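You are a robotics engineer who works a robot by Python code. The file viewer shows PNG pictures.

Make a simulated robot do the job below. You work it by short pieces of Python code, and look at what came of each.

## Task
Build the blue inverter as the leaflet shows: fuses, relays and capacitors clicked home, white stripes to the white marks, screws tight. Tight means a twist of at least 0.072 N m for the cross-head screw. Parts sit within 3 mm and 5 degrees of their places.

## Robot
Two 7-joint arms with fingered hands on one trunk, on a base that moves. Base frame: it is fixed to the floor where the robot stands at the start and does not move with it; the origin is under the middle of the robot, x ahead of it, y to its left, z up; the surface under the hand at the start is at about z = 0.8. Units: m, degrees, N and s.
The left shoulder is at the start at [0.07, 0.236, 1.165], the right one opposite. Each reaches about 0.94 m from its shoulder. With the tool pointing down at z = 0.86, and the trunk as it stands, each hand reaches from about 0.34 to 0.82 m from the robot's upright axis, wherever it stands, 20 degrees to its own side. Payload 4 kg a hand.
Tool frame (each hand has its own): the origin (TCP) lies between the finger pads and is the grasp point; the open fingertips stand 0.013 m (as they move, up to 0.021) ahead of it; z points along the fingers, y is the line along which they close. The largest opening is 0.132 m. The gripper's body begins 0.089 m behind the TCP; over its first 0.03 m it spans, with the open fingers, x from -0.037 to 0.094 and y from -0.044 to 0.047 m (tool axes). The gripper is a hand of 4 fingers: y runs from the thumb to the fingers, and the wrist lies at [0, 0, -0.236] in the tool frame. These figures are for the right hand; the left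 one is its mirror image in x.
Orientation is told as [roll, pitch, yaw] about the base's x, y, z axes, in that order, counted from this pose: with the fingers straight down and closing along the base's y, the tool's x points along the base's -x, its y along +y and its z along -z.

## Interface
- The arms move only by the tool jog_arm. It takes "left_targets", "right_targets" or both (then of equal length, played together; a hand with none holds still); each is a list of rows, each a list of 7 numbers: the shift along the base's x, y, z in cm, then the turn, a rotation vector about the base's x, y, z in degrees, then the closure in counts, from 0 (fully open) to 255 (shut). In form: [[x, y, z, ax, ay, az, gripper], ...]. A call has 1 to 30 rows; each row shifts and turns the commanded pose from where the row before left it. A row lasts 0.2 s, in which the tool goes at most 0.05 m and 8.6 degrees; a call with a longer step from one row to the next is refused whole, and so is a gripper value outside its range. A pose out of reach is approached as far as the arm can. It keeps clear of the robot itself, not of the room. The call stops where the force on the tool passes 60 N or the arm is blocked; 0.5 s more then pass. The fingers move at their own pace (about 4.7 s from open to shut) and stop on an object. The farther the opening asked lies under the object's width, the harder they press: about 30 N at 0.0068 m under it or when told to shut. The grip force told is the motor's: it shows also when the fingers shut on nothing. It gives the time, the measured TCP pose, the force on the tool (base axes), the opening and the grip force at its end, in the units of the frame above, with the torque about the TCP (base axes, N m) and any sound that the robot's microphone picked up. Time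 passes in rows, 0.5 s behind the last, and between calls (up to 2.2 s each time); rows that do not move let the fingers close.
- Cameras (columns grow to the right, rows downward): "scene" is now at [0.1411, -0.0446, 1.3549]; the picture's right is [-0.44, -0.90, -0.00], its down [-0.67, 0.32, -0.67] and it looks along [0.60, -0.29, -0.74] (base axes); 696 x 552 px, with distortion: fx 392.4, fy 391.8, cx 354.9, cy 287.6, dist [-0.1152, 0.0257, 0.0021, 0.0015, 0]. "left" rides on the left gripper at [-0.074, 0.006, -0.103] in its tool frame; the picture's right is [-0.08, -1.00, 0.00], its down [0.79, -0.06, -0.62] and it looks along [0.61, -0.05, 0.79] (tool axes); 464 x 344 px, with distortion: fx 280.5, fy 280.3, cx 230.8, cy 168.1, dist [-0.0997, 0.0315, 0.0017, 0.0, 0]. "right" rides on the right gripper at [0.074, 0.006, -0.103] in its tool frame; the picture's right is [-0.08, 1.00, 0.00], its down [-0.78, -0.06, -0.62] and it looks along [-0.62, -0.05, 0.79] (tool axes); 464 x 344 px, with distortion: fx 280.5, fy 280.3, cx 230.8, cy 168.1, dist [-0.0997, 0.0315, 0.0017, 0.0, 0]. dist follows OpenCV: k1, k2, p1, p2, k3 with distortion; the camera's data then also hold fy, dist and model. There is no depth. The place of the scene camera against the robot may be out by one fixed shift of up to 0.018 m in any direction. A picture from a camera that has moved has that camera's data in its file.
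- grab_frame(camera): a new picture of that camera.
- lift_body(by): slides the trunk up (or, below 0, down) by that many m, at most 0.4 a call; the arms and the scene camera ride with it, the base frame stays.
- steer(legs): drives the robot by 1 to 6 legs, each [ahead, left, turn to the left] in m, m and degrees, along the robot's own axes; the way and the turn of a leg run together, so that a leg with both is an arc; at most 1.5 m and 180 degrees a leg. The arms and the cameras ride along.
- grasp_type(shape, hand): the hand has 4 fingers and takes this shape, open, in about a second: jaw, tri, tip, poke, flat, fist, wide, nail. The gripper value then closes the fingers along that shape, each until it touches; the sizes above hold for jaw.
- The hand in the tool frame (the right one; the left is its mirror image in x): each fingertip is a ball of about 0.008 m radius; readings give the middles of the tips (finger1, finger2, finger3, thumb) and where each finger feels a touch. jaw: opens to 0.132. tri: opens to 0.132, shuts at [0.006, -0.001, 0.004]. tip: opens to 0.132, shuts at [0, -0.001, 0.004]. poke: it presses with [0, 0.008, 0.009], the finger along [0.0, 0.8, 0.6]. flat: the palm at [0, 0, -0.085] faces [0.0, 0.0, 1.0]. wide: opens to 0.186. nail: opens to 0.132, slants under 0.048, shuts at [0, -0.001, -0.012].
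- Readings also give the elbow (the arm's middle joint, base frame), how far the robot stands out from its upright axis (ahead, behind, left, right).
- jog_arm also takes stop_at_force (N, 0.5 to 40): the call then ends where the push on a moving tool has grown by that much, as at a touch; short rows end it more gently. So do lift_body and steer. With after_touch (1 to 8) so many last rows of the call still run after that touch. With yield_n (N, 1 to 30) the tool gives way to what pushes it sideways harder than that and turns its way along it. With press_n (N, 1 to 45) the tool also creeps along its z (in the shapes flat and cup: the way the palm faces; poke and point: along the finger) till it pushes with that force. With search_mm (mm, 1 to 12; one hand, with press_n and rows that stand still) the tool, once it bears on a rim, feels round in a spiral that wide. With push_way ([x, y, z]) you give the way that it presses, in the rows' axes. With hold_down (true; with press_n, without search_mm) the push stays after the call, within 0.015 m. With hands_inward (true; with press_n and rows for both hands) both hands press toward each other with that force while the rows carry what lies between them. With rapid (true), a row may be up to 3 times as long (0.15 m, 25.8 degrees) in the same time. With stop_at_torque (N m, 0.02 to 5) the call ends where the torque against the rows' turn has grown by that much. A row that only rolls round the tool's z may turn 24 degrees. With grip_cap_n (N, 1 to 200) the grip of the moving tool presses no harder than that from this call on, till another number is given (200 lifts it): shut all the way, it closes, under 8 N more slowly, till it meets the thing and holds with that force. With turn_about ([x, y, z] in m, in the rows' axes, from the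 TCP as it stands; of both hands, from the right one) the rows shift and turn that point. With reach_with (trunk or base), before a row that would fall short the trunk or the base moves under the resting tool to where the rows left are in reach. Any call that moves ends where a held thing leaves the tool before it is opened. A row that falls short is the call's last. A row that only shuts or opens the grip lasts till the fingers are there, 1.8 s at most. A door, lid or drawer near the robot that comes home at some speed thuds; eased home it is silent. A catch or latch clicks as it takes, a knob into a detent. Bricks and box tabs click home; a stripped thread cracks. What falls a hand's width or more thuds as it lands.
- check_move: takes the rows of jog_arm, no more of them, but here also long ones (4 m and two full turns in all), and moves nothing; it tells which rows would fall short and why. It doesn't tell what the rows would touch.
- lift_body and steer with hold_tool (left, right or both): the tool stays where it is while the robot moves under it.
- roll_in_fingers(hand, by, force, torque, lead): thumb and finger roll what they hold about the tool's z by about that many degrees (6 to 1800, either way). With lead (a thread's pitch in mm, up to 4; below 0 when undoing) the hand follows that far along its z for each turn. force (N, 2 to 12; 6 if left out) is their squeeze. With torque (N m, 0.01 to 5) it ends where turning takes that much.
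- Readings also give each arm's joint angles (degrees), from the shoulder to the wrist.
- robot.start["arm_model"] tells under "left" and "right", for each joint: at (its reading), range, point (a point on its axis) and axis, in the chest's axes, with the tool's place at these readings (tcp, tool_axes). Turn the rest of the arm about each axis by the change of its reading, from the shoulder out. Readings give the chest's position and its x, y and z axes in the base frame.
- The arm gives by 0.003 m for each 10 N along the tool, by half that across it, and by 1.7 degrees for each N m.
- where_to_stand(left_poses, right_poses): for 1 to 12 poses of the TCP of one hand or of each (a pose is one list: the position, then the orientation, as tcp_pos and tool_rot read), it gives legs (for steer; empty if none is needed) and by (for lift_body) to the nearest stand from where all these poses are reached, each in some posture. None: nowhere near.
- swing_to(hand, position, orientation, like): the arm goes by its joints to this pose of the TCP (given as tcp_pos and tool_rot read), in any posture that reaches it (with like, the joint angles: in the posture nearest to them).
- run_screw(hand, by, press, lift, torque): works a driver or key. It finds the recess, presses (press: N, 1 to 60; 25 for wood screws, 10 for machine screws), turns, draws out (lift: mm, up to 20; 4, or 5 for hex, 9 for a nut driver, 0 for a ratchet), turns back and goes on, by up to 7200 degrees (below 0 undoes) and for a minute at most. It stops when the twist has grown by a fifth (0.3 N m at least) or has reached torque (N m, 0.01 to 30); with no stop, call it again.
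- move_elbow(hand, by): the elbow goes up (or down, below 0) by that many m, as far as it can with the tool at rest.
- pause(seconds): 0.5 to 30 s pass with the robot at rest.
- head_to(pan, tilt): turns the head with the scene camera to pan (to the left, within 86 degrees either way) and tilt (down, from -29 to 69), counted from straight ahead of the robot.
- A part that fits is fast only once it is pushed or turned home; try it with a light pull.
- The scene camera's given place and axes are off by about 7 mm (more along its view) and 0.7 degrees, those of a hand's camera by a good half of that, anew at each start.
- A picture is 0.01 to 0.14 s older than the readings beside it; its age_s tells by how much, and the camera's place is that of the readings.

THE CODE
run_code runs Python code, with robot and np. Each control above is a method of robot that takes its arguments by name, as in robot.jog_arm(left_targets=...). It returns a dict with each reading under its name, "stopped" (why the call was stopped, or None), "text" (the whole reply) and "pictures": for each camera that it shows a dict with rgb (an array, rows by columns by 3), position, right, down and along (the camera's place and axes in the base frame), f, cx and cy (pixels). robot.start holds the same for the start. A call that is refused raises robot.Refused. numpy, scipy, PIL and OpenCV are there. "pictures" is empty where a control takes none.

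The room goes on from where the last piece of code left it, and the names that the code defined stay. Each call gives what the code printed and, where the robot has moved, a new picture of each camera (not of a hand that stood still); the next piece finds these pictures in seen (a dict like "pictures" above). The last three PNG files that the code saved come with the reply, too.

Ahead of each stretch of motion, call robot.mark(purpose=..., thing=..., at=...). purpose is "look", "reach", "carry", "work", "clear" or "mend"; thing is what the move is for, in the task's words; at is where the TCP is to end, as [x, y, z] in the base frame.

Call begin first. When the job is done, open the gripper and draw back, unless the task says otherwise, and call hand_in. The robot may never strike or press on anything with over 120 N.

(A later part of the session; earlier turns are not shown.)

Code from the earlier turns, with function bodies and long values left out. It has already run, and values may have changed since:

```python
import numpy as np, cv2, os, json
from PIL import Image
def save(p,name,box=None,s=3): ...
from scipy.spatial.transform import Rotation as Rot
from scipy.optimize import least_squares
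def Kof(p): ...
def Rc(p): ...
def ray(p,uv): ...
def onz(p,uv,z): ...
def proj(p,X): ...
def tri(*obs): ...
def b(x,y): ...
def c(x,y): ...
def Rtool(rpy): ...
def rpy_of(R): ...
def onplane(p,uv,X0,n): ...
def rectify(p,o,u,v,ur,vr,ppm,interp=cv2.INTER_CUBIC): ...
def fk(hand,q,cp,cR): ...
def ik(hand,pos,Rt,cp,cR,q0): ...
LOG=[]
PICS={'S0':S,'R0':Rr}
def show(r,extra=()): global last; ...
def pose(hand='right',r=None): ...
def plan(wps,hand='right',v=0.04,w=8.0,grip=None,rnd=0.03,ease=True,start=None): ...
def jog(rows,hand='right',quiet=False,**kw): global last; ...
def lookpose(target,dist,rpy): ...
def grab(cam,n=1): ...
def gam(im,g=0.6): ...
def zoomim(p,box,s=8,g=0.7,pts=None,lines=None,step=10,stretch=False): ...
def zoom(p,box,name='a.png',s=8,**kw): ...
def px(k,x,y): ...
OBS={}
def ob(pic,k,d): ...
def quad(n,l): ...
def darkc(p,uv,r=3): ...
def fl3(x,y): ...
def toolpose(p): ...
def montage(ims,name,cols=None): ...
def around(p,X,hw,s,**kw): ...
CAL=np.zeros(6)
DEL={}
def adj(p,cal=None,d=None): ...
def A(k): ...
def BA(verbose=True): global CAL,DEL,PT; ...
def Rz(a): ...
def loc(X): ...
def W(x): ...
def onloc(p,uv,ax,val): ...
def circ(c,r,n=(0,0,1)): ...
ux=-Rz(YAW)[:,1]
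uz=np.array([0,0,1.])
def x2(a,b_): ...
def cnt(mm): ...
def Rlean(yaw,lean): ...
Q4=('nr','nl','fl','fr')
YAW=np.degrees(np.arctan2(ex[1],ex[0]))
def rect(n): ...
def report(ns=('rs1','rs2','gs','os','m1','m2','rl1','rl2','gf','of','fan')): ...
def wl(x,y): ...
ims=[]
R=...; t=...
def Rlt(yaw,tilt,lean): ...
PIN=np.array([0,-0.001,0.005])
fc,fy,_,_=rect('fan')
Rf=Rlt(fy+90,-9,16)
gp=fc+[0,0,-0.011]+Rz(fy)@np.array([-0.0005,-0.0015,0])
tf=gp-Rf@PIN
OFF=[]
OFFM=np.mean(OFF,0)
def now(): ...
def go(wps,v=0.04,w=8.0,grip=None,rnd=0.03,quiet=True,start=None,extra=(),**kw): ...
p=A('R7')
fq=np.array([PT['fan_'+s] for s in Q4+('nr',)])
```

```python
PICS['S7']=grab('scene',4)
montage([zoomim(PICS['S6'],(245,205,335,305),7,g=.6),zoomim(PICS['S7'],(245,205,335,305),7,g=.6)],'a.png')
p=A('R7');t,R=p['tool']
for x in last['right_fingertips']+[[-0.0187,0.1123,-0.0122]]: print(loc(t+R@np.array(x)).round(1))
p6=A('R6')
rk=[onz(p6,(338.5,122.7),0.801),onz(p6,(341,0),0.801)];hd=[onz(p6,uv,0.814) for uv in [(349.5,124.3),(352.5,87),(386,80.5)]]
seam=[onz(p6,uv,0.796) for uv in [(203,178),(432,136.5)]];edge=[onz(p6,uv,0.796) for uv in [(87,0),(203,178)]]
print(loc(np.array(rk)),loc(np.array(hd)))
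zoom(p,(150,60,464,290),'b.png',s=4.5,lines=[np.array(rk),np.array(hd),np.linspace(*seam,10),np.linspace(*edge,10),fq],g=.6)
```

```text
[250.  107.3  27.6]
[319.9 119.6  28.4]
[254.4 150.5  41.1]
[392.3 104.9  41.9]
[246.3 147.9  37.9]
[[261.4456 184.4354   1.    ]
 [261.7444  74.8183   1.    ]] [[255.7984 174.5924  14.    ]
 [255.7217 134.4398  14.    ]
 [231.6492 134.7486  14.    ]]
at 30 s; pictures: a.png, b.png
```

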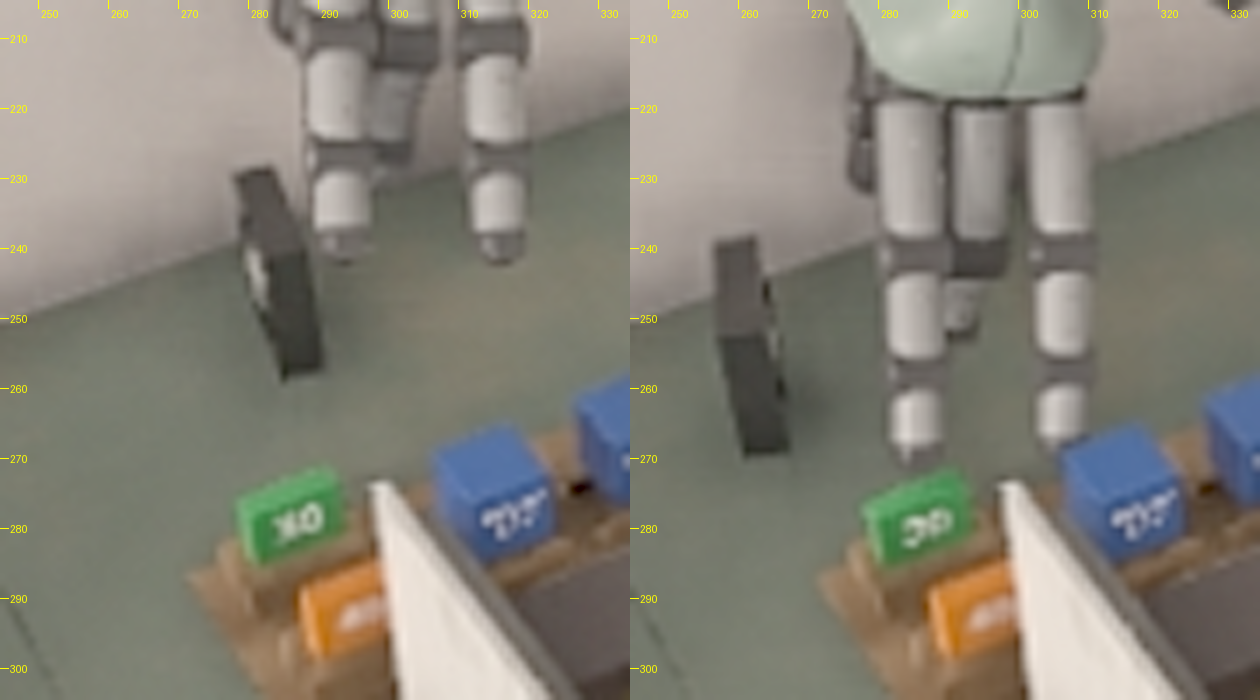

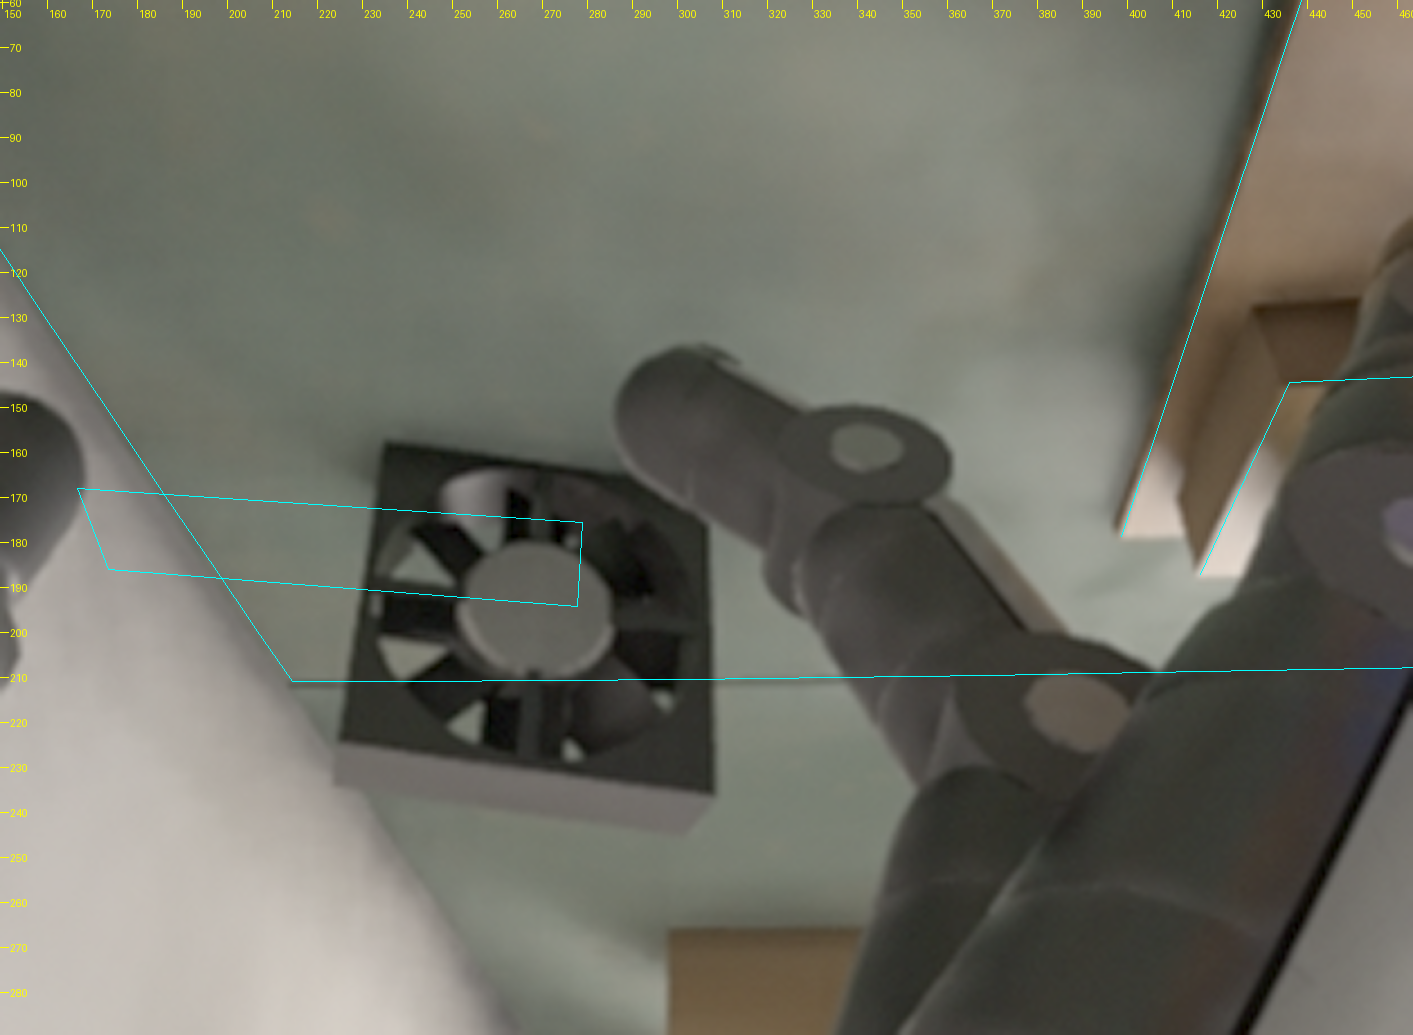

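```python
print(LOG[-2]['text'].split('right_tcp_pos')[1])
r=show(robot.pause(seconds=0.5))
p=A('R7')
def fitbox(obs,x0,model,fixz=None,free_rot=False):
    def T(x): return Rz(x[3])@(Rot.from_rotvec(np.radians([x[4],x[5],0])).as_matrix() if free_rot else np.eye(3))
    def f(x):
        r=[(proj(p,x[:3]+T(x)@np.array(model[n])/1000)-np.array(uv)) for p,n,uv in obs]
        if fixz is not None: r.append([(x[2]-fixz)*3000])
        return np.concatenate(r)
    s=least_squares(f,np.r_[x0,0,0] if free_rot else x0,x_scale=[.001]*3+[1]*(3 if free_rot else 1));print('fit',s.x,loc(s.x[:3]).round(1),'res',s.fun.round(1));return s.x,T(s.x)
FM=dict(nr=(-25,-7.5,0),nl=(-25,7.5,0),fl=(25,7.5,0),fr=(25,-7.5,0),bnr=(-25,-7.5,-50),bfr=(25,-7.5,-50))
fx,_=fitbox([(p,'nr',px('b',717,794)),(p,'nl',px('b',686,835)),(p,'fl',px('b',333,785)),(p,'fr',px('b',337,740)),(p,'bfr',px('b',385,440))],[0.85,-0.08,0.845,-3],FM)
p6=A('R6');fitbox([(p6,s,OBS['fan_'+s]['R6']) for s in Q4]+[(p6,'bnr',OBS['fanfoot']['R6']),(p6,'bfr',(179.3,73.9))],[0.87,-0.12,0.845,-3],FM)
zoom(PICS['S7'],(270,250,320,290),'a.png',s=20,g=.8)
```

```text
: [0.8733, -0.1366, 0.8737]
right_tool_rot: [-9.7, -15.9, 90.4]
right_force: [-0.5, 0.5, -0.4]
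right_ft_torque: [-0.01, 0.0, 0.0]
right_opening: 0.0574
right_grip_force: 0.0
right_shape: tip
right_fingertips: [[0.0227, 0.1013, -0.0099], [0.0003, 0.037, 0.0046], [-0.0234, 0.101, -0.01], [0.0001, -0.0381, 0.0026]]
right_joint angles: [-47.8, 119.4, 14.8, 68.6, -39.8, 34.5, -36.1]
right_elbow: [0.5355, -0.286, 1.2606]
right joints allow a turn about the tool's z of: [220.0, -190.0]
trunk travel left (down, up): [-0.643, 0.297]
robot x, y, heading: [0.0322, -0.0027, 38.1]
stands out: [0.627, 0.288, 0.295, 0.722]
chest position: [0.0333, -0.0021, 1.1648]
chest axes: [[0.7844, 0.6203, -0.0033], [-0.6203, 0.7844, 0.0024], [0.0041, 0.0001, 1.0]]
head pan, tilt: [-60.9, 43.9]
time: 30.8
right_tcp_pos: [0.8754, -0.1298, 0.8397]
right_tool_rot: [-9.0, -16.0, 89.8]
right_force: [0.1, 0.2, 1.2]
right_mean force: [-0.1, 0.22, 1.99]
right_ft_torque: [0.01, 0.31, 0.03]
right_opening: 0.0574
right_grip_force: 0.1
right_shape: tip
right_fingertips: [[0.0222, 0.1025, -0.0117], [0.0003, 0.037, 0.0046], [-0.0239, 0.1029, -0.0126], [0.0001, -0.0381, 0.0026]]
right_touch: [-, -, [-0.0182, 0.112, -0.0109], -]
right_joint angles: [-55.3, 120.2, 17.5, 66.4, -35.1, 34.4, -33.3]
right_elbow: [0.5432, -0.2726, 1.2437]
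fit [ 0.8583 -0.0705  0.8467 -9.7354] [346.9 171.7  46.7] res [-0.1  0.2  0.1 -0.2  0.1 -0.2 -0.   0.3 -0.  -0.2]
fit [ 0.8762 -0.1277  0.8463 -2.7593] [356.  112.5  46.3] res [ 0.3  0.2 -0.4 -0.1  0.4 -0.2 -0.4  0.1 -0.  -0.2  0.   0. ]
at 31 s; pictures: scene, a.png
```

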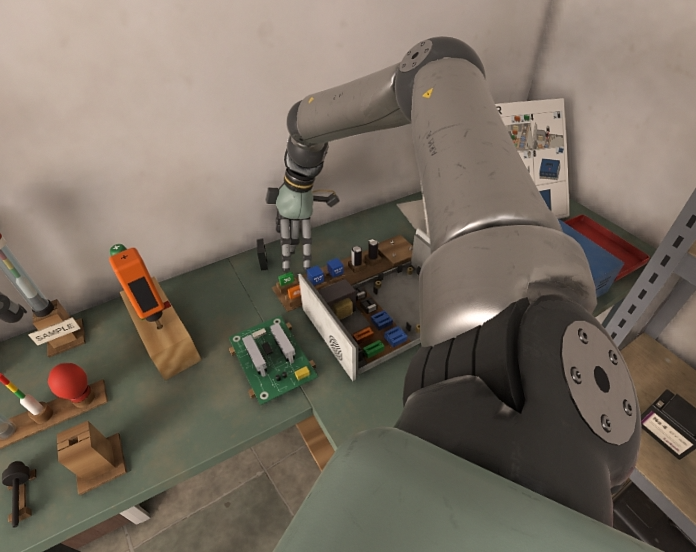

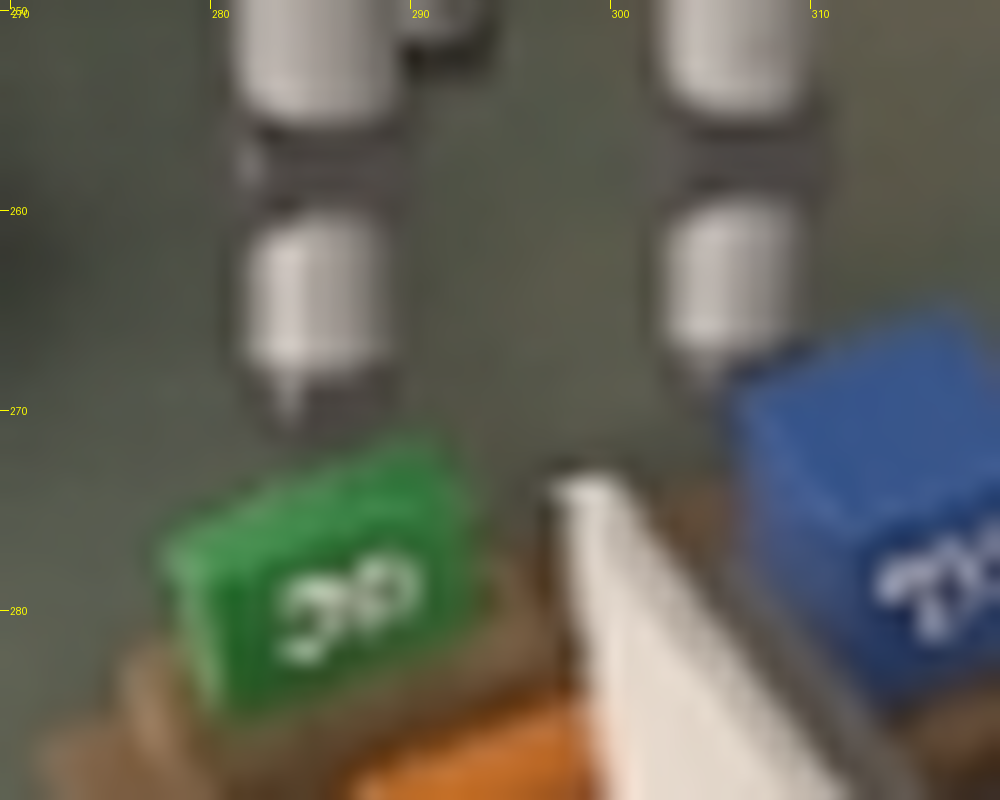

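```python
fc=np.r_[fx[:2]+[0,0.0004],0.8462];fy=fx[3];Rf=Rlt(fy+90,-2,12)
gp=fc+[0,0,-0.0072]+Rz(fy)@np.array([0,-0.003,0]);PIN=np.array([0,0,0.005]);tf=gp-Rf@PIN
pre=tf+Rz(fy)@np.array([0,-0.022,0.016])
for x in [(0.0226,0.1013,-0.0113),(-0.023,0.1013,-0.0113),(-0.011,-0.0655,-0.05),(0,-0.042,0.0044),(0,0.0405,0.0053)]: print(loc(tf+Rf@np.array(x)).round(1),loc(pre+Rf@np.array(x)).round(1))
robot.mark(purpose='mend',thing='fan',at=list(tf))
t,R=now()
r=go([(t+[-0.003,0.002,0.012],R),(pre,Rf)],v=0.01,w=3,rnd=0.005,grip=cnt(64),quiet=False)
PICS['R8']=grab('right',3);p=A('R8')
def boxlines(c_,R,sz,col='cyan'):
    a,b_,h=np.array(sz)/1000;T=np.array([[-a/2,-b_/2,0],[-a/2,b_/2,0],[a/2,b_/2,0],[a/2,-b_/2,0],[-a/2,-b_/2,0]]);B=T-[0,0,h]
    return [(c_+T@R.T,col),(c_+B@R.T,col)]+[(c_+np.array([T[i],B[i]])@R.T,col) for i in range(4)]
zoom(p,(110,70,350,230),'a.png',s=5,lines=boxlines(fc,Rz(fy),(50,15,50)),g=.6)
montage([Image.fromarray(gam(rectify(A(k),c_+Rz(y)@np.array([0,-0.0075,0]),Rz(y)[:,0],uz,(-.03,.03),(-.055,.005),8000),.5)) for k,c_,y in [('R6',np.array([0.8762,-0.1277,0.8463]),-2.76),('R8',fc,fy)]],'b.png')
```

```text
[241.5 177.   46.7] [234.6 156.2  62.7]
[255.3 219.5  56.2] [248.3 198.6  72.2]
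[406.1 148.6  97.3] [399.2 127.8 113.3]
[385.8 155.9  41.1] [378.9 135.1  57.1]
[307.6 182.1  37.3] [300.7 161.2  53.3]
time: 32.7
right_tcp_pos: [0.855, -0.096, 0.8577]
right_tool_rot: [-1.9, -11.6, 80.6]
right_force: [0.2, 0.5, 0.8]
right_ft_torque: [0.0, 0.01, 0.04]
right_opening: 0.0637
right_grip_force: 0.0
right_shape: tip
right_fingertips: [[0.0222, 0.1025, -0.0117], [-0.0001, 0.0398, 0.005], [-0.0229, 0.1032, -0.0118], [-0.0003, -0.0408, 0.0032]]
right_joint angles: [-55.7, 126.9, 19.1, 66.5, -43.3, 37.7, -22.9]
right_elbow: [0.5526, -0.2365, 1.2649]
right joints allow a turn about the tool's z of: [200.0, -190.0]
at 33 s; pictures: scene, right, a.png, b.png
```

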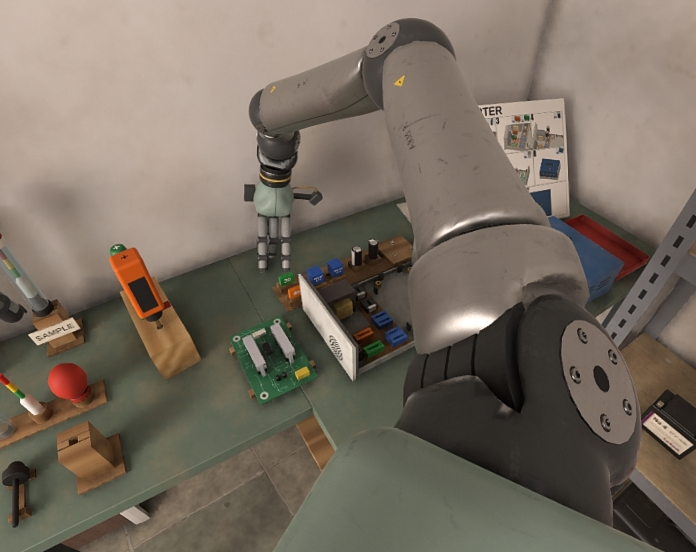

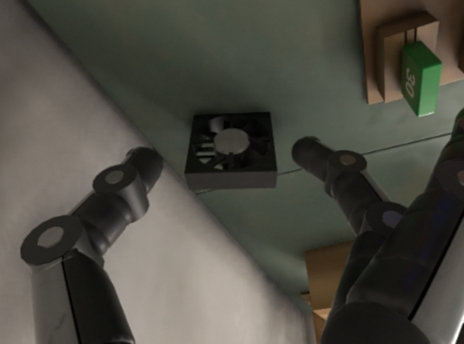

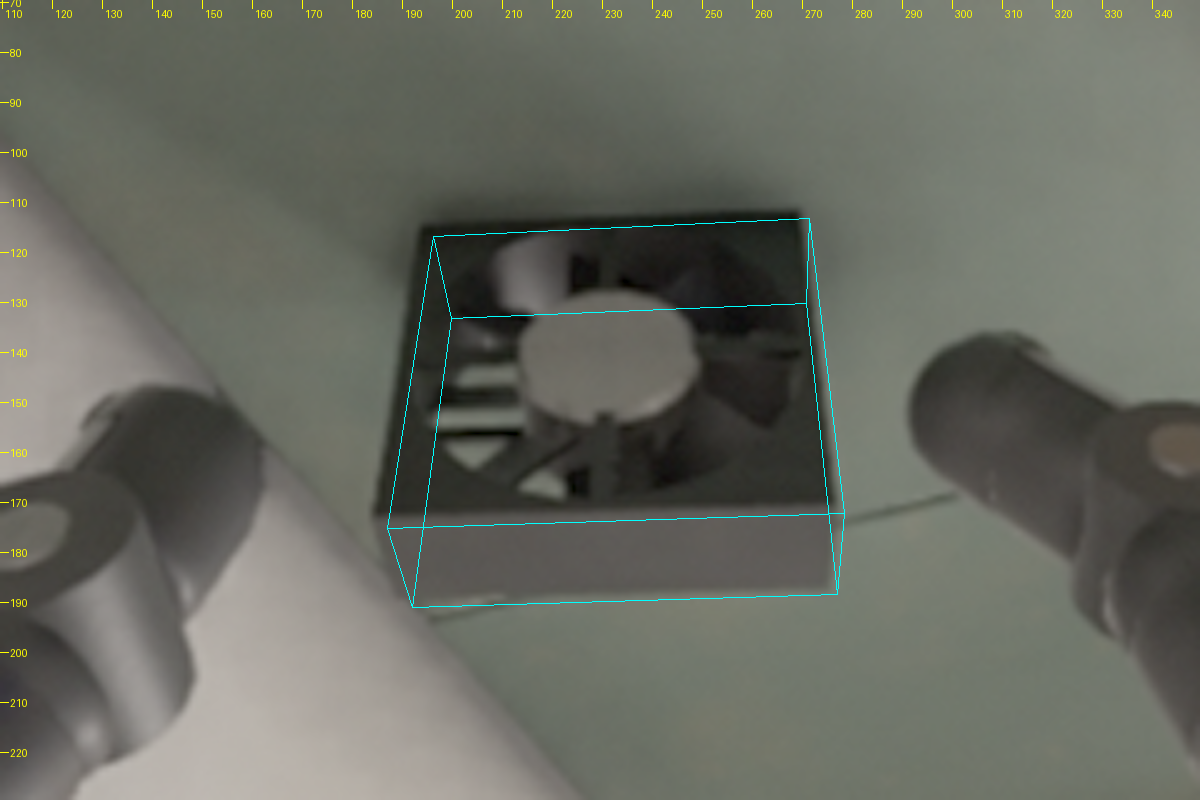

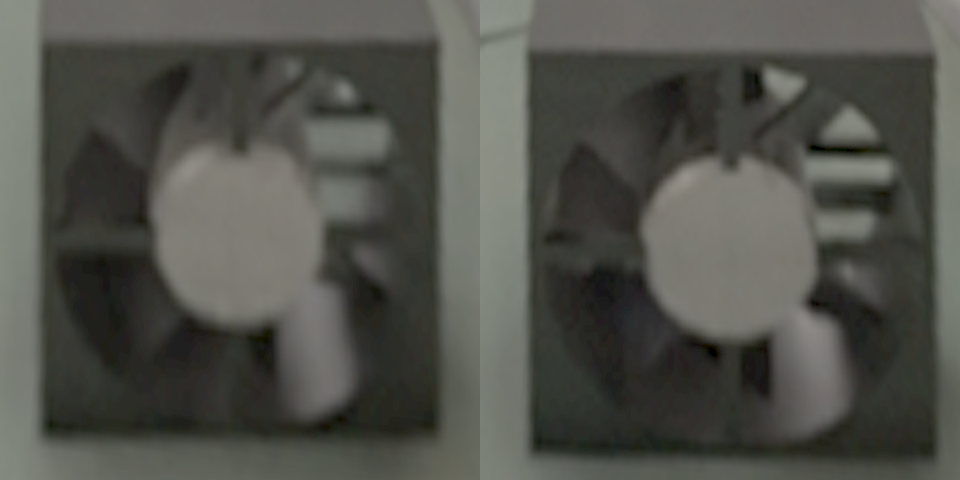

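```python
fx,_=fitbox([(p,'nr',px('a',833,505)),(p,'nl',px('a',828,587)),(p,'fl',px('a',401,598)),(p,'fr',px('a',373,517)),(p,'bfr',px('a',421,225)),(p,'bnr',px('a',801,210))],[0.85,-0.08,0.845,-3],FM,fixz=0.8465)
fc=fx[:3];fy=fx[3];Rf=Rlt(fy+90,-2,12)
gp=fc+[0,0,-0.0072]+Rz(fy)@np.array([-0.0005,-0.003,0]);tf=gp-Rf@PIN
robot.mark(purpose='reach',thing='fan',at=list(tf))
r=go([(tf,Rf)],v=0.006,w=3,start=p['tool'],stop_at_force=2.5,quiet=False)
q=adj(grab('right',2));zoom(q,(110,70,350,230),'b.png',s=4,lines=boxlines(fc,Rz(fy),(50,15,50)),g=.6)
def grip(g,n=1,quiet=False,**kw): return jog([[0,0,0,0,0,0,g]]*n,quiet=quiet,**kw)
if not r['stopped'] and 'right_touch' not in r:
    r=grip(cnt(42),grip_cap_n=8)
PICS['R9']=grab('right',3);p=A('R9');zoom(p,(110,70,350,230),'a.png',s=5,lines=boxlines(fc,Rz(fy),(50,15,50)),g=.6)
```

```text
fit [  0.8592  -0.0723   0.8465 -10.0616] [347.5 169.8  46.5] res [ 0.3 -0.1 -0.   0.1 -0.5  0.1 -0.   0.2  0.2  0.1  0.1 -0.2 -0.1]
time: 34.4
right_tcp_pos: [0.8577, -0.0759, 0.8443]
right_tool_rot: [-2.0, -12.1, 80.7]
right_force: [-0.4, -0.1, 0.2]
right_ft_torque: [0.0, -0.03, 0.0]
right_opening: 0.0637
right_grip_force: 0.0
right_shape: tip
right_fingertips: [[0.0222, 0.1025, -0.0117], [-0.0001, 0.0398, 0.005], [-0.0229, 0.1032, -0.0118], [-0.0003, -0.0408, 0.0032]]
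right_joint angles: [-59.5, 128.5, 21.3, 65.3, -41.1, 37.4, -20.5]
right_elbow: [0.557, -0.2197, 1.2522]
right joints allow a turn about the tool's z of: [200.0, -190.0]
time: 35.7
right_tcp_pos: [0.8576, -0.076, 0.8443]
right_tool_rot: [-1.9, -12.1, 80.6]
right_force: [-0.6, 0.0, 1.0]
right_mean force: [-0.07, 0.0, 0.09]
right_ft_torque: [0.03, 0.0, 0.0]
right_opening: 0.0451
right_grip_force: 8.1
right_shape: tip
right_fingertips: [[0.0228, 0.0949, -0.0053], [0.0003, 0.0313, 0.0058], [-0.0228, 0.095, -0.0064], [-0.0003, -0.0318, 0.0031]]
right_touch: [[0.0301, 0.0934, -0.0026], [-0.0007, 0.0247, 0.0051], -, [0.0, -0.0247, 0.0037]]
right_joint angles: [-59.4, 128.5, 21.3, 65.3, -41.1, 37.4, -20.5]
right_elbow: [0.5575, -0.2238, 1.2543]
right joints allow a turn about the tool's z of: [200.0, -190.0]
at 36 s; pictures: scene, right, b.png, a.png
```

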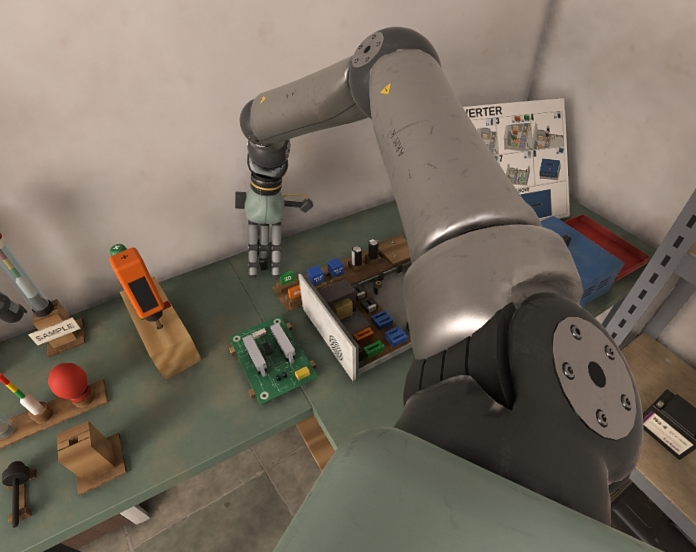

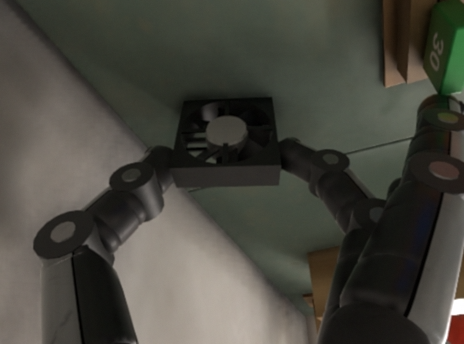

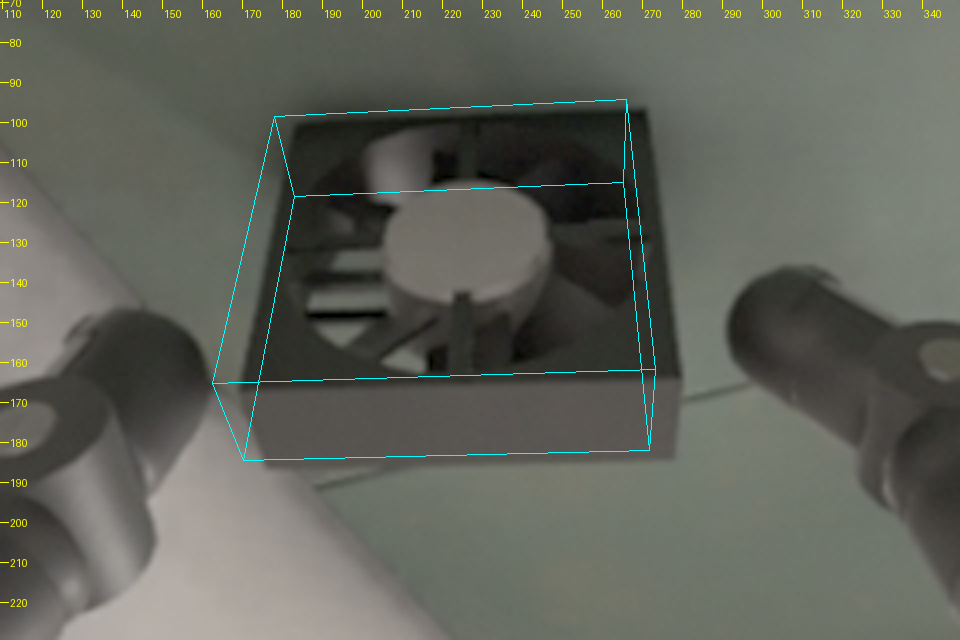

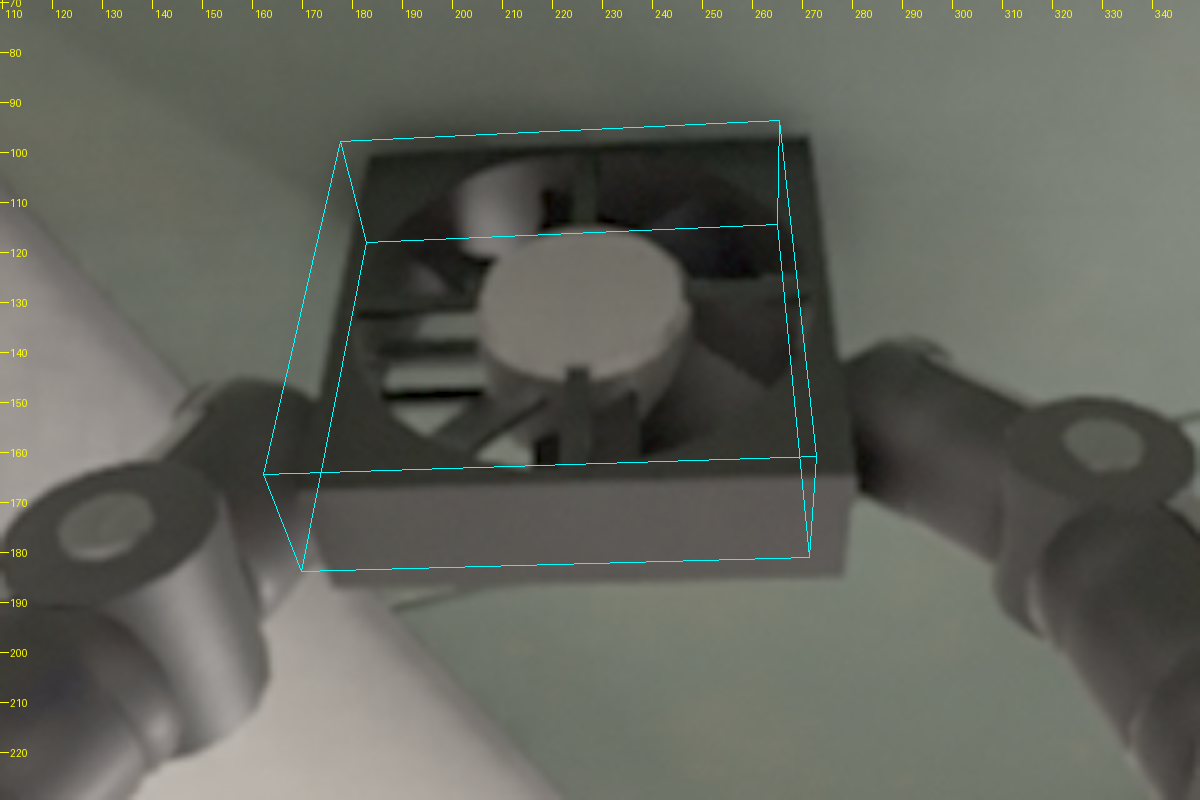

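```python
def intool(p,uv,x):
    p=adj(p);t,R=p['tool'];return (R.T@(onplane(p,uv,t+R[:,0]*x,R[:,0])-t)*1000).round(1)
print('f2 op45 PIP,DIP',intool(PICS['R9'],(378,212),0.0095),intool(PICS['R9'],(330,158.5),0.0095))
print('f2 op57',intool(PICS['R7'],(389,217),0.0095),intool(PICS['R7'],(342,159),0.0095))
print('f1 op45',intool(PICS['R9'],(449,172),0.0325),intool(PICS['R9'],(445,117),0.0325))
print('f1 op132 jaw',intool(PICS['R4'],(429,165.5),0.0325),intool(PICS['R4'],(410,111),0.0325))
print('th op45',intool(PICS['R9'],(63,232),0.011),intool(PICS['R9'],(130.5,174.5),0.011))
print('th op68',intool(PICS['R6'],(49,237),0.011),intool(PICS['R6'],(110,176.5),0.011))
print('th op132',intool(PICS['R4'],(56,234),0.011),intool(PICS['R4'],(61.5,179.5),0.011))
t,R=p['tool']
fx,Rfan=fitbox([(p,'nr',px('a',856,475)),(p,'nl',px('a',845,576)),(p,'fl',px('a',335,590)),(p,'fr',px('a',298,492)),(p,'bfr',px('a',369,156)),(p,'bnr',px('a',809,136))],[0.85,-0.08,0.845,-3],FM,free_rot=True)
HF=(R.T@(fx[:3]-t),R.T@Rfan);print(HF, Rfan.T@(t+R@PIN-fx[:3]))
```

```text
f2 op45 PIP,DIP [  9.5  51.2 -41.1] [  9.5  43.6 -10.6]
f2 op57 [  9.5  53.9 -43.6] [  9.5  48.3 -11.4]
f1 op45 [ 32.5  60.9 -49.5] [ 32.5  77.2 -21.3]
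f1 op132 jaw [ 32.5  57.3 -46.4] [ 32.5  67.7 -16. ]
th op45 [ 11.  -54.2 -44.4] [ 11.  -38.5 -15.2]
th op68 [ 11.  -58.4 -46.4] [ 11.  -47.2 -15.7]
th op132 [ 11.  -56.4 -45.2] [ 11.  -69.2 -15.7]
fit [  0.856   -0.0709   0.8481 -10.2622   0.2764  -0.1902] [344.5 171.7  48.1] res [-0.  -0.  -0.  -0.  -0.2 -0.1  0.2  0.1 -0.1  0.1  0.2 -0. ]
(array([-0.0036, -0.0009, -0.0025]), array([[ 0.0164, -0.9782, -0.2068],
       [-0.9995, -0.0106, -0.0293],
       [ 0.0264,  0.2072, -0.9779]])) [-0.0006 -0.002  -0.0081]
at 36 s; pictures: none, as the robot has not moved
```

```python
def toolfor(c_,Ro,H):
    R=Ro@H[1].T;return np.array(c_)-R@H[0],R
t,R=now()
tp,Rp=toolfor(W((28,130,99)),Rz(YAW),HF);tm,_=toolfor(W((190,112,135)),Rz(YAW),HF);tm2,_=toolfor(W((45,118,135)),Rz(YAW),HF)
robot.mark(purpose='carry',thing='fan',at=list(toolfor(W((28,136,58)),Rz(YAW),HF)[0]))
rows=plan([(t+[0,0,0.06],R),(tm,Rp),(tm2,Rp),(tp,Rp)],v=0.025,w=5,rnd=0.025,start=(t,R))
print(robot.check_move(right_targets=rows)['text'],rpy_of(Rp))
r=jog(rows)
PICS['R10']=grab('right',4);p=A('R10');t,R=p['tool']
def guide(z):
    return [W(np.array(l)) for l in ([[9.5,124,z],[9.5,127.8,z],[2.5,127.8,z],[2.5,144.7,z],[-1.3,144.7,z],[-1.3,124,z],[9.5,124,z]],[[47,124,z],[47,127.8,z],[54,127.8,z],[54,144.7,z],[58,144.7,z],[58,124,z],[47,124,z]])]
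CH=[n for n in PT if n[:2] in('rs','gs','os','m1','m2','po')]
zoom(p,(90,0,390,240),'a.png',s=4.5,lines=boxlines(t+R@HF[0],R@HF[1],(50,15,50))+guide(35.5),pts=[PT[n] for n in CH],g=.6)
```

```text
every row is in reach
right fingertips at the last pose, as now bent (base frame): [[0.465, -0.2, 0.89], [0.52, -0.167, 0.889], [0.458, -0.156, 0.899], [0.582, -0.158, 0.893]] [ -1.7134 -11.9346  99.5676]
time: 40.8
right_tcp_pos: [0.552, -0.1644, 0.8955]
right_tool_rot: [-1.7, -11.8, 99.4]
right_force: [0.2, 1.1, -0.6]
right_ft_torque: [0.02, -0.03, 0.02]
right_opening: 0.045
right_grip_force: 7.8
right_shape: tip
right_fingertips: [[0.0225, 0.0784, 0.0037], [0.0003, 0.0313, 0.0058], [-0.0226, 0.0773, 0.004], [-0.0003, -0.0318, 0.0031]]
right_touch: [-, [-0.0005, 0.0257, 0.0049], -, [-0.0004, -0.0249, 0.0027]]
right_joint angles: [35.5, 119.3, -46.7, 133.6, -57.2, 16.8, -31.8]
right_elbow: [0.3682, -0.435, 1.2997]
right joints allow a turn about the tool's z of: [200.0, -140.0]
at 41 s; pictures: scene, right, a.png
```

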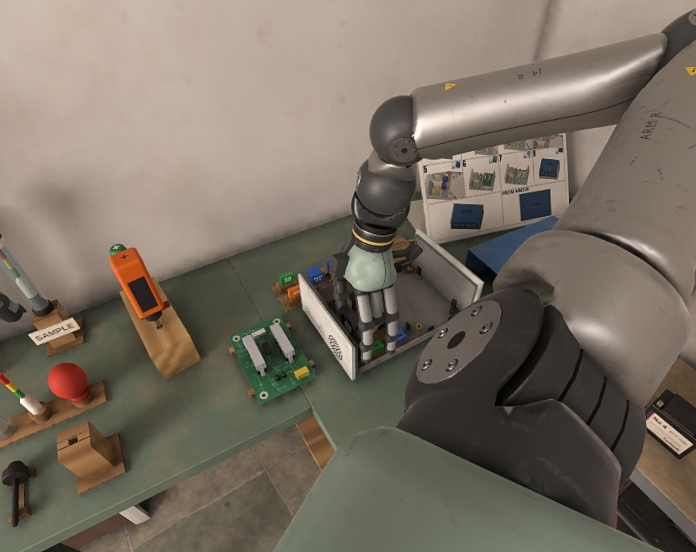

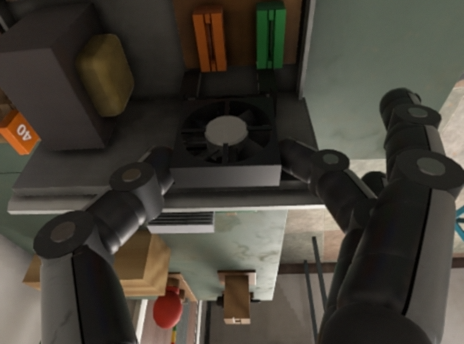

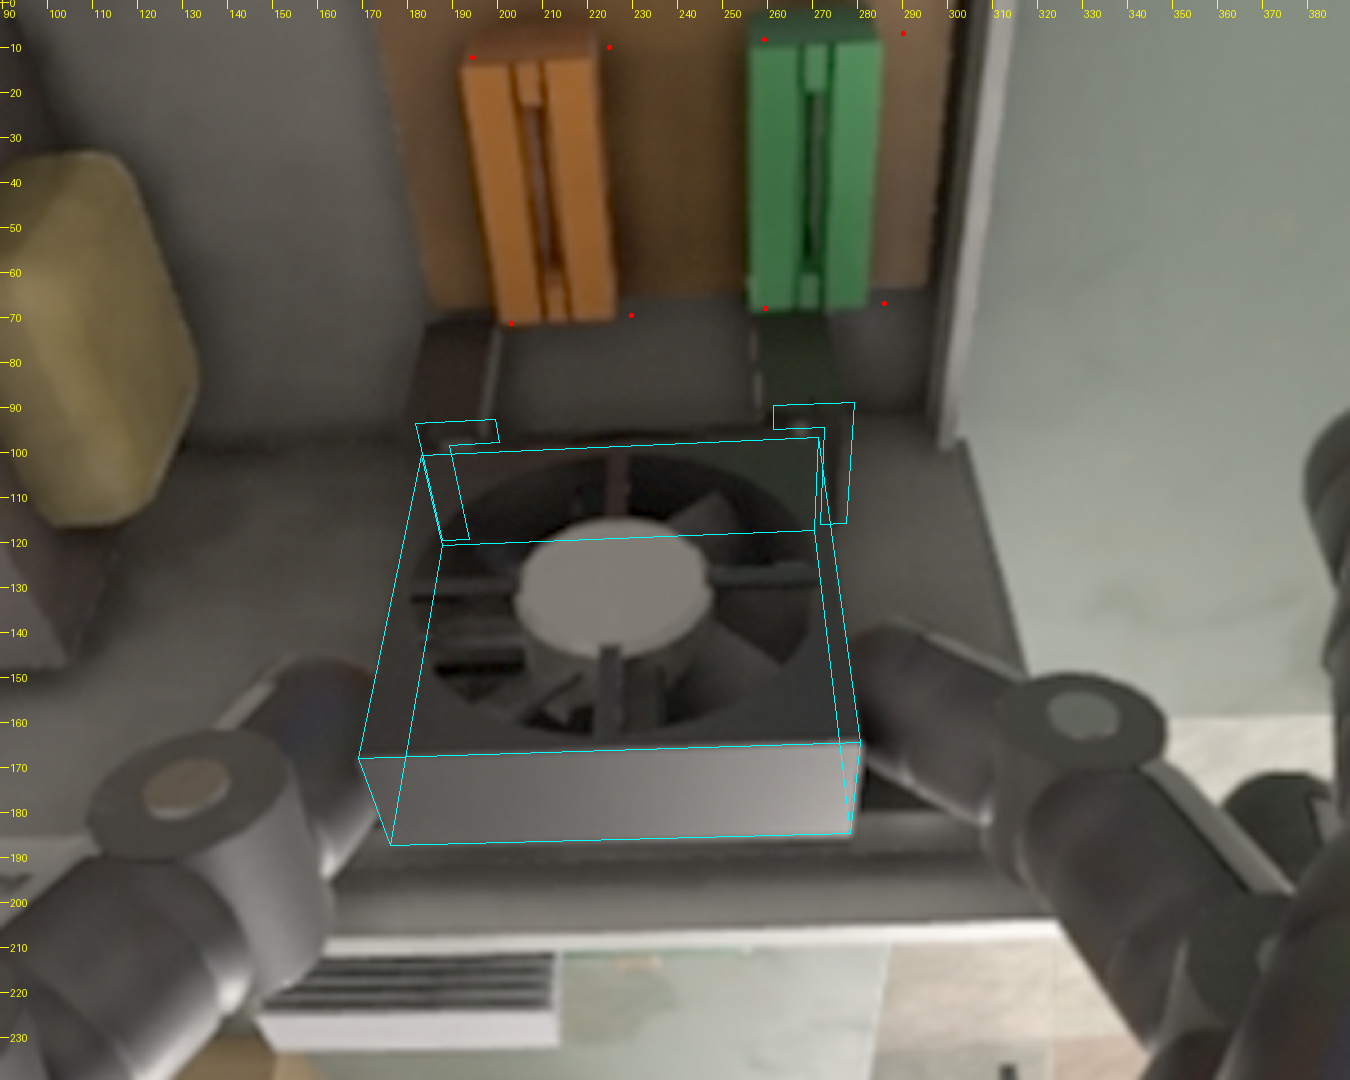

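```python
def locate(key,k,d,sp=0.0015,sr=0.15):
    ob(key,k,d);names=[n for n in OBS if key in OBS[n] and n in PT];X=np.array([PT[n] for n in names]);uv=np.array([OBS[n][key] for n in names])
    f=lambda x:np.r_[(proj(adj(PICS[key],CAL,x),X)-uv).ravel()/0.4,x[:3]/sp,x[3:]/np.radians(sr)]
    s=least_squares(f,np.zeros(6),x_scale=1e-3);DEL[key]=s.x
    print('locate',(s.x[:3]*1000).round(1),np.degrees(s.x[3:]).round(2),'res',(s.fun[:-6]*.4).round(1));return A(key)
p=locate('R10','a',{**quad('os',[(593,58),(617,319),(498,325),(461,66)]),**quad('gs',[(882,42),(866,306),(749,311),(749,46)])})
t,R=p['tool']
def heldloc(p,H,dz=0):
    t,R=p['tool'];Ro=R@H[1];print('held top',loc(t+R@H[0]).round(1),'bottom',loc(t+R@H[0]-Ro[:,2]*dz/1000).round(1),'rot',Rot.from_matrix(Rz(-YAW)@Ro).as_euler('xyz',degrees=True).round(1))
heldloc(p,HF,50)
print('panel top',[onloc(p,uv,2,94) .round(1) for uv in [(9,213),(200,210)]],'inner',[onloc(p,uv,2,87.5).round(1) for uv in [(12,192),(100,188)]])
print('lip feet',onloc(p,px('a',460,322),2,7.3),'wall foot',onloc(p,px('a',300,443),2,7.3))
zoom(p,(165,60,295,130),'a.png',s=10,lines=guide(35.5),g=.7,stretch=(0,85))
zoom(p,(165,60,295,130),'b.png',s=10,g=.7,stretch=(0,85))
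```

```text
locate [-1.8 -1.8  1.9] [-0.    0.04  0.06] res [ 0.1 -0.1  0.2  0.1  0.1  0.2 -0.6  0.4  0.1 -0.6  0.1 -0.1  0.4  0.3 -0.3 -0.1]
held top [ 27.6 126.2 100.2] bottom [ 27.6 126.1  50.2] rot [-0.1 -0.  -0.1]
panel top [array([174., 166.,  94.]), array([ 46.2, 165.3,  94. ])] inner [array([164.8, 151.6,  87.5]), array([104. , 149.7,  87.5])]
lip feet [ 53.5873 125.0656   7.3   ] wall foot [ 84.3457 145.6473   7.3   ]
at 41 s; pictures: a.png, b.png
```

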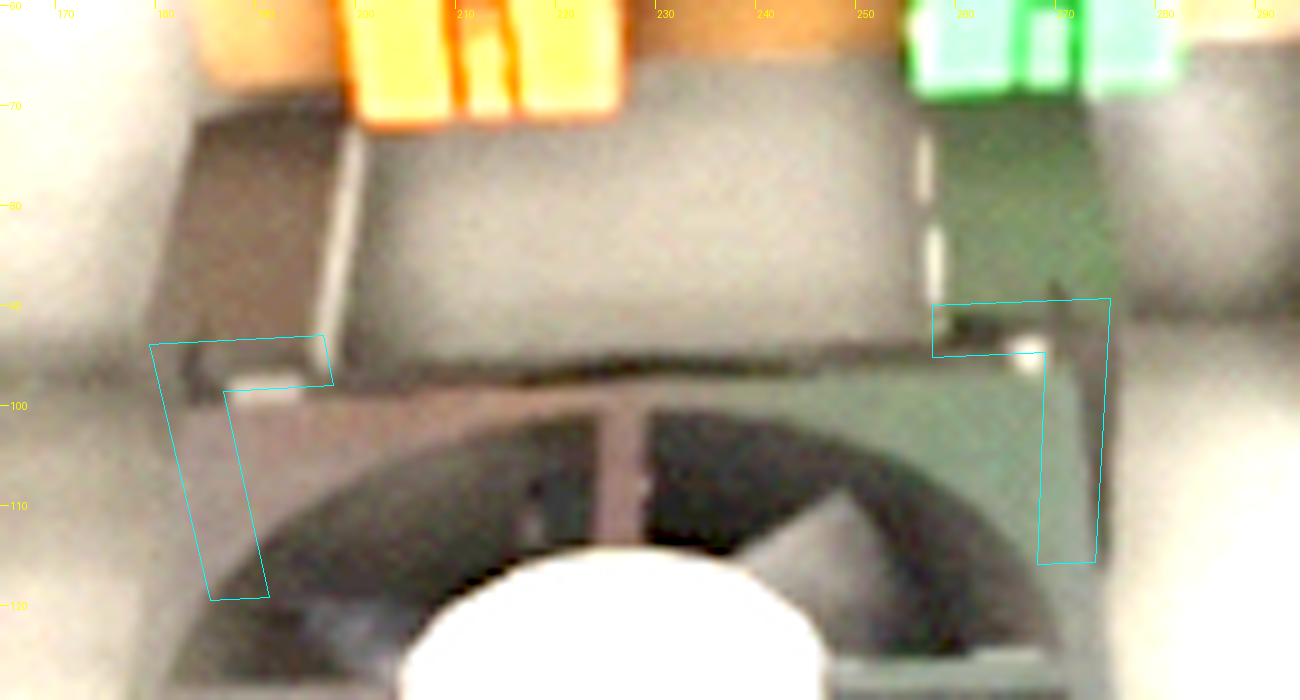

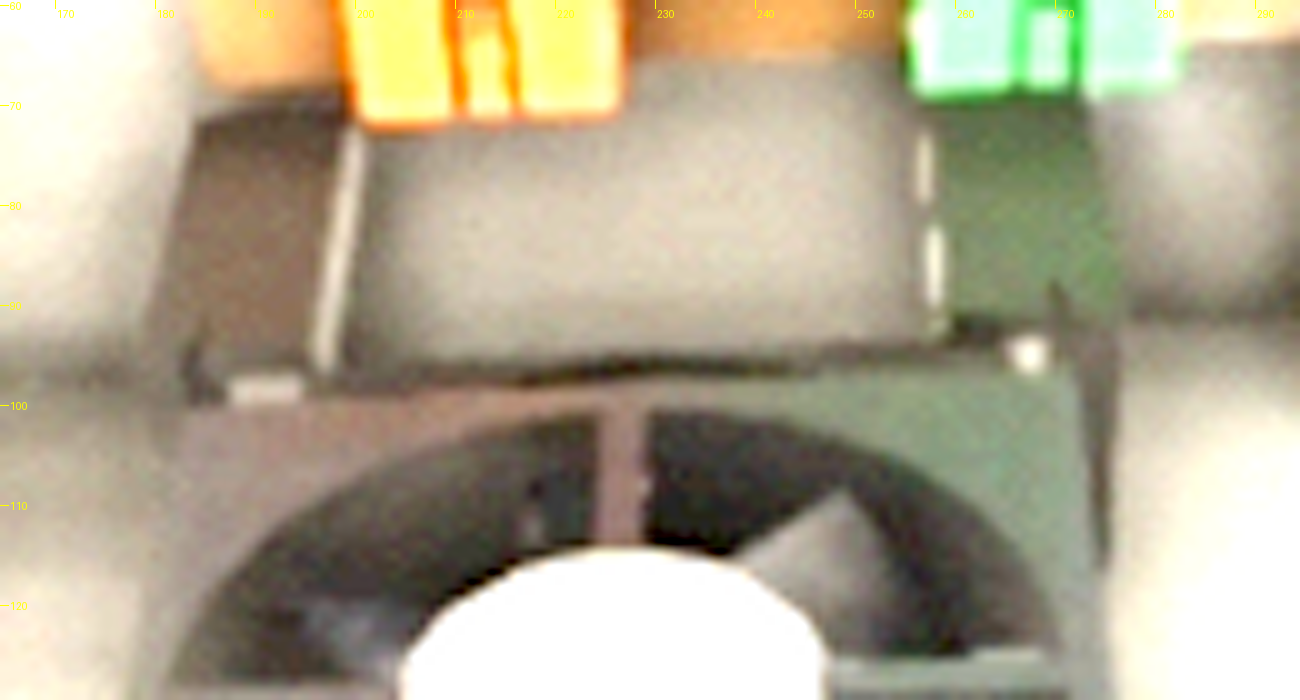

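```python
tp,Rp=toolfor(W((28.2,135.5,90)),Rz(YAW),HF)
r=go([(tp,Rp)],v=0.005,start=p['tool'],stop_at_force=2.5,quiet=False)
PICS['R11']=grab('right',4);DEL['R11']=DEL['R10'];p=A('R11');t,R=p['tool'];heldloc(p,HF,50)
zoom(p,(150,0,320,130),'a.png',s=8,lines=boxlines(t+R@HF[0],R@HF[1],(50,15,50))[1:2]+guide(35.5),pts=[PT[n] for n in CH],g=.55)
```

```text
time: 43.1
right_tcp_pos: [0.5499, -0.1551, 0.8855]
right_tool_rot: [-1.8, -11.8, 99.2]
right_force: [0.4, -2.6, 0.3]
right_ft_torque: [-0.03, -0.02, -0.07]
right_opening: 0.045
right_grip_force: 8.0
right_shape: tip
right_fingertips: [[0.0225, 0.0784, 0.0037], [0.0003, 0.0313, 0.0058], [-0.0226, 0.0773, 0.004], [-0.0003, -0.0318, 0.0031]]
right_touch: [-, [0.0003, 0.0247, 0.0047], -, [-0.0021, -0.0271, 0.0042]]
right_joint angles: [34.4, 116.9, -46.3, 134.0, -57.2, 14.3, -30.3]
right_elbow: [0.3818, -0.4289, 1.2919]
right joints allow a turn about the tool's z of: [200.0, -140.0]
stopped in row 5 (right hand): the force on the tool changed by as much as was asked; the commanded pose now lies on the row's line, as far along as the tool got
held top [ 26.7 137.3  89.8] bottom [ 26.7 137.2  39.8] rot [-0.   0.1 -0.1]
at 43 s; pictures: scene, right, a.png
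```

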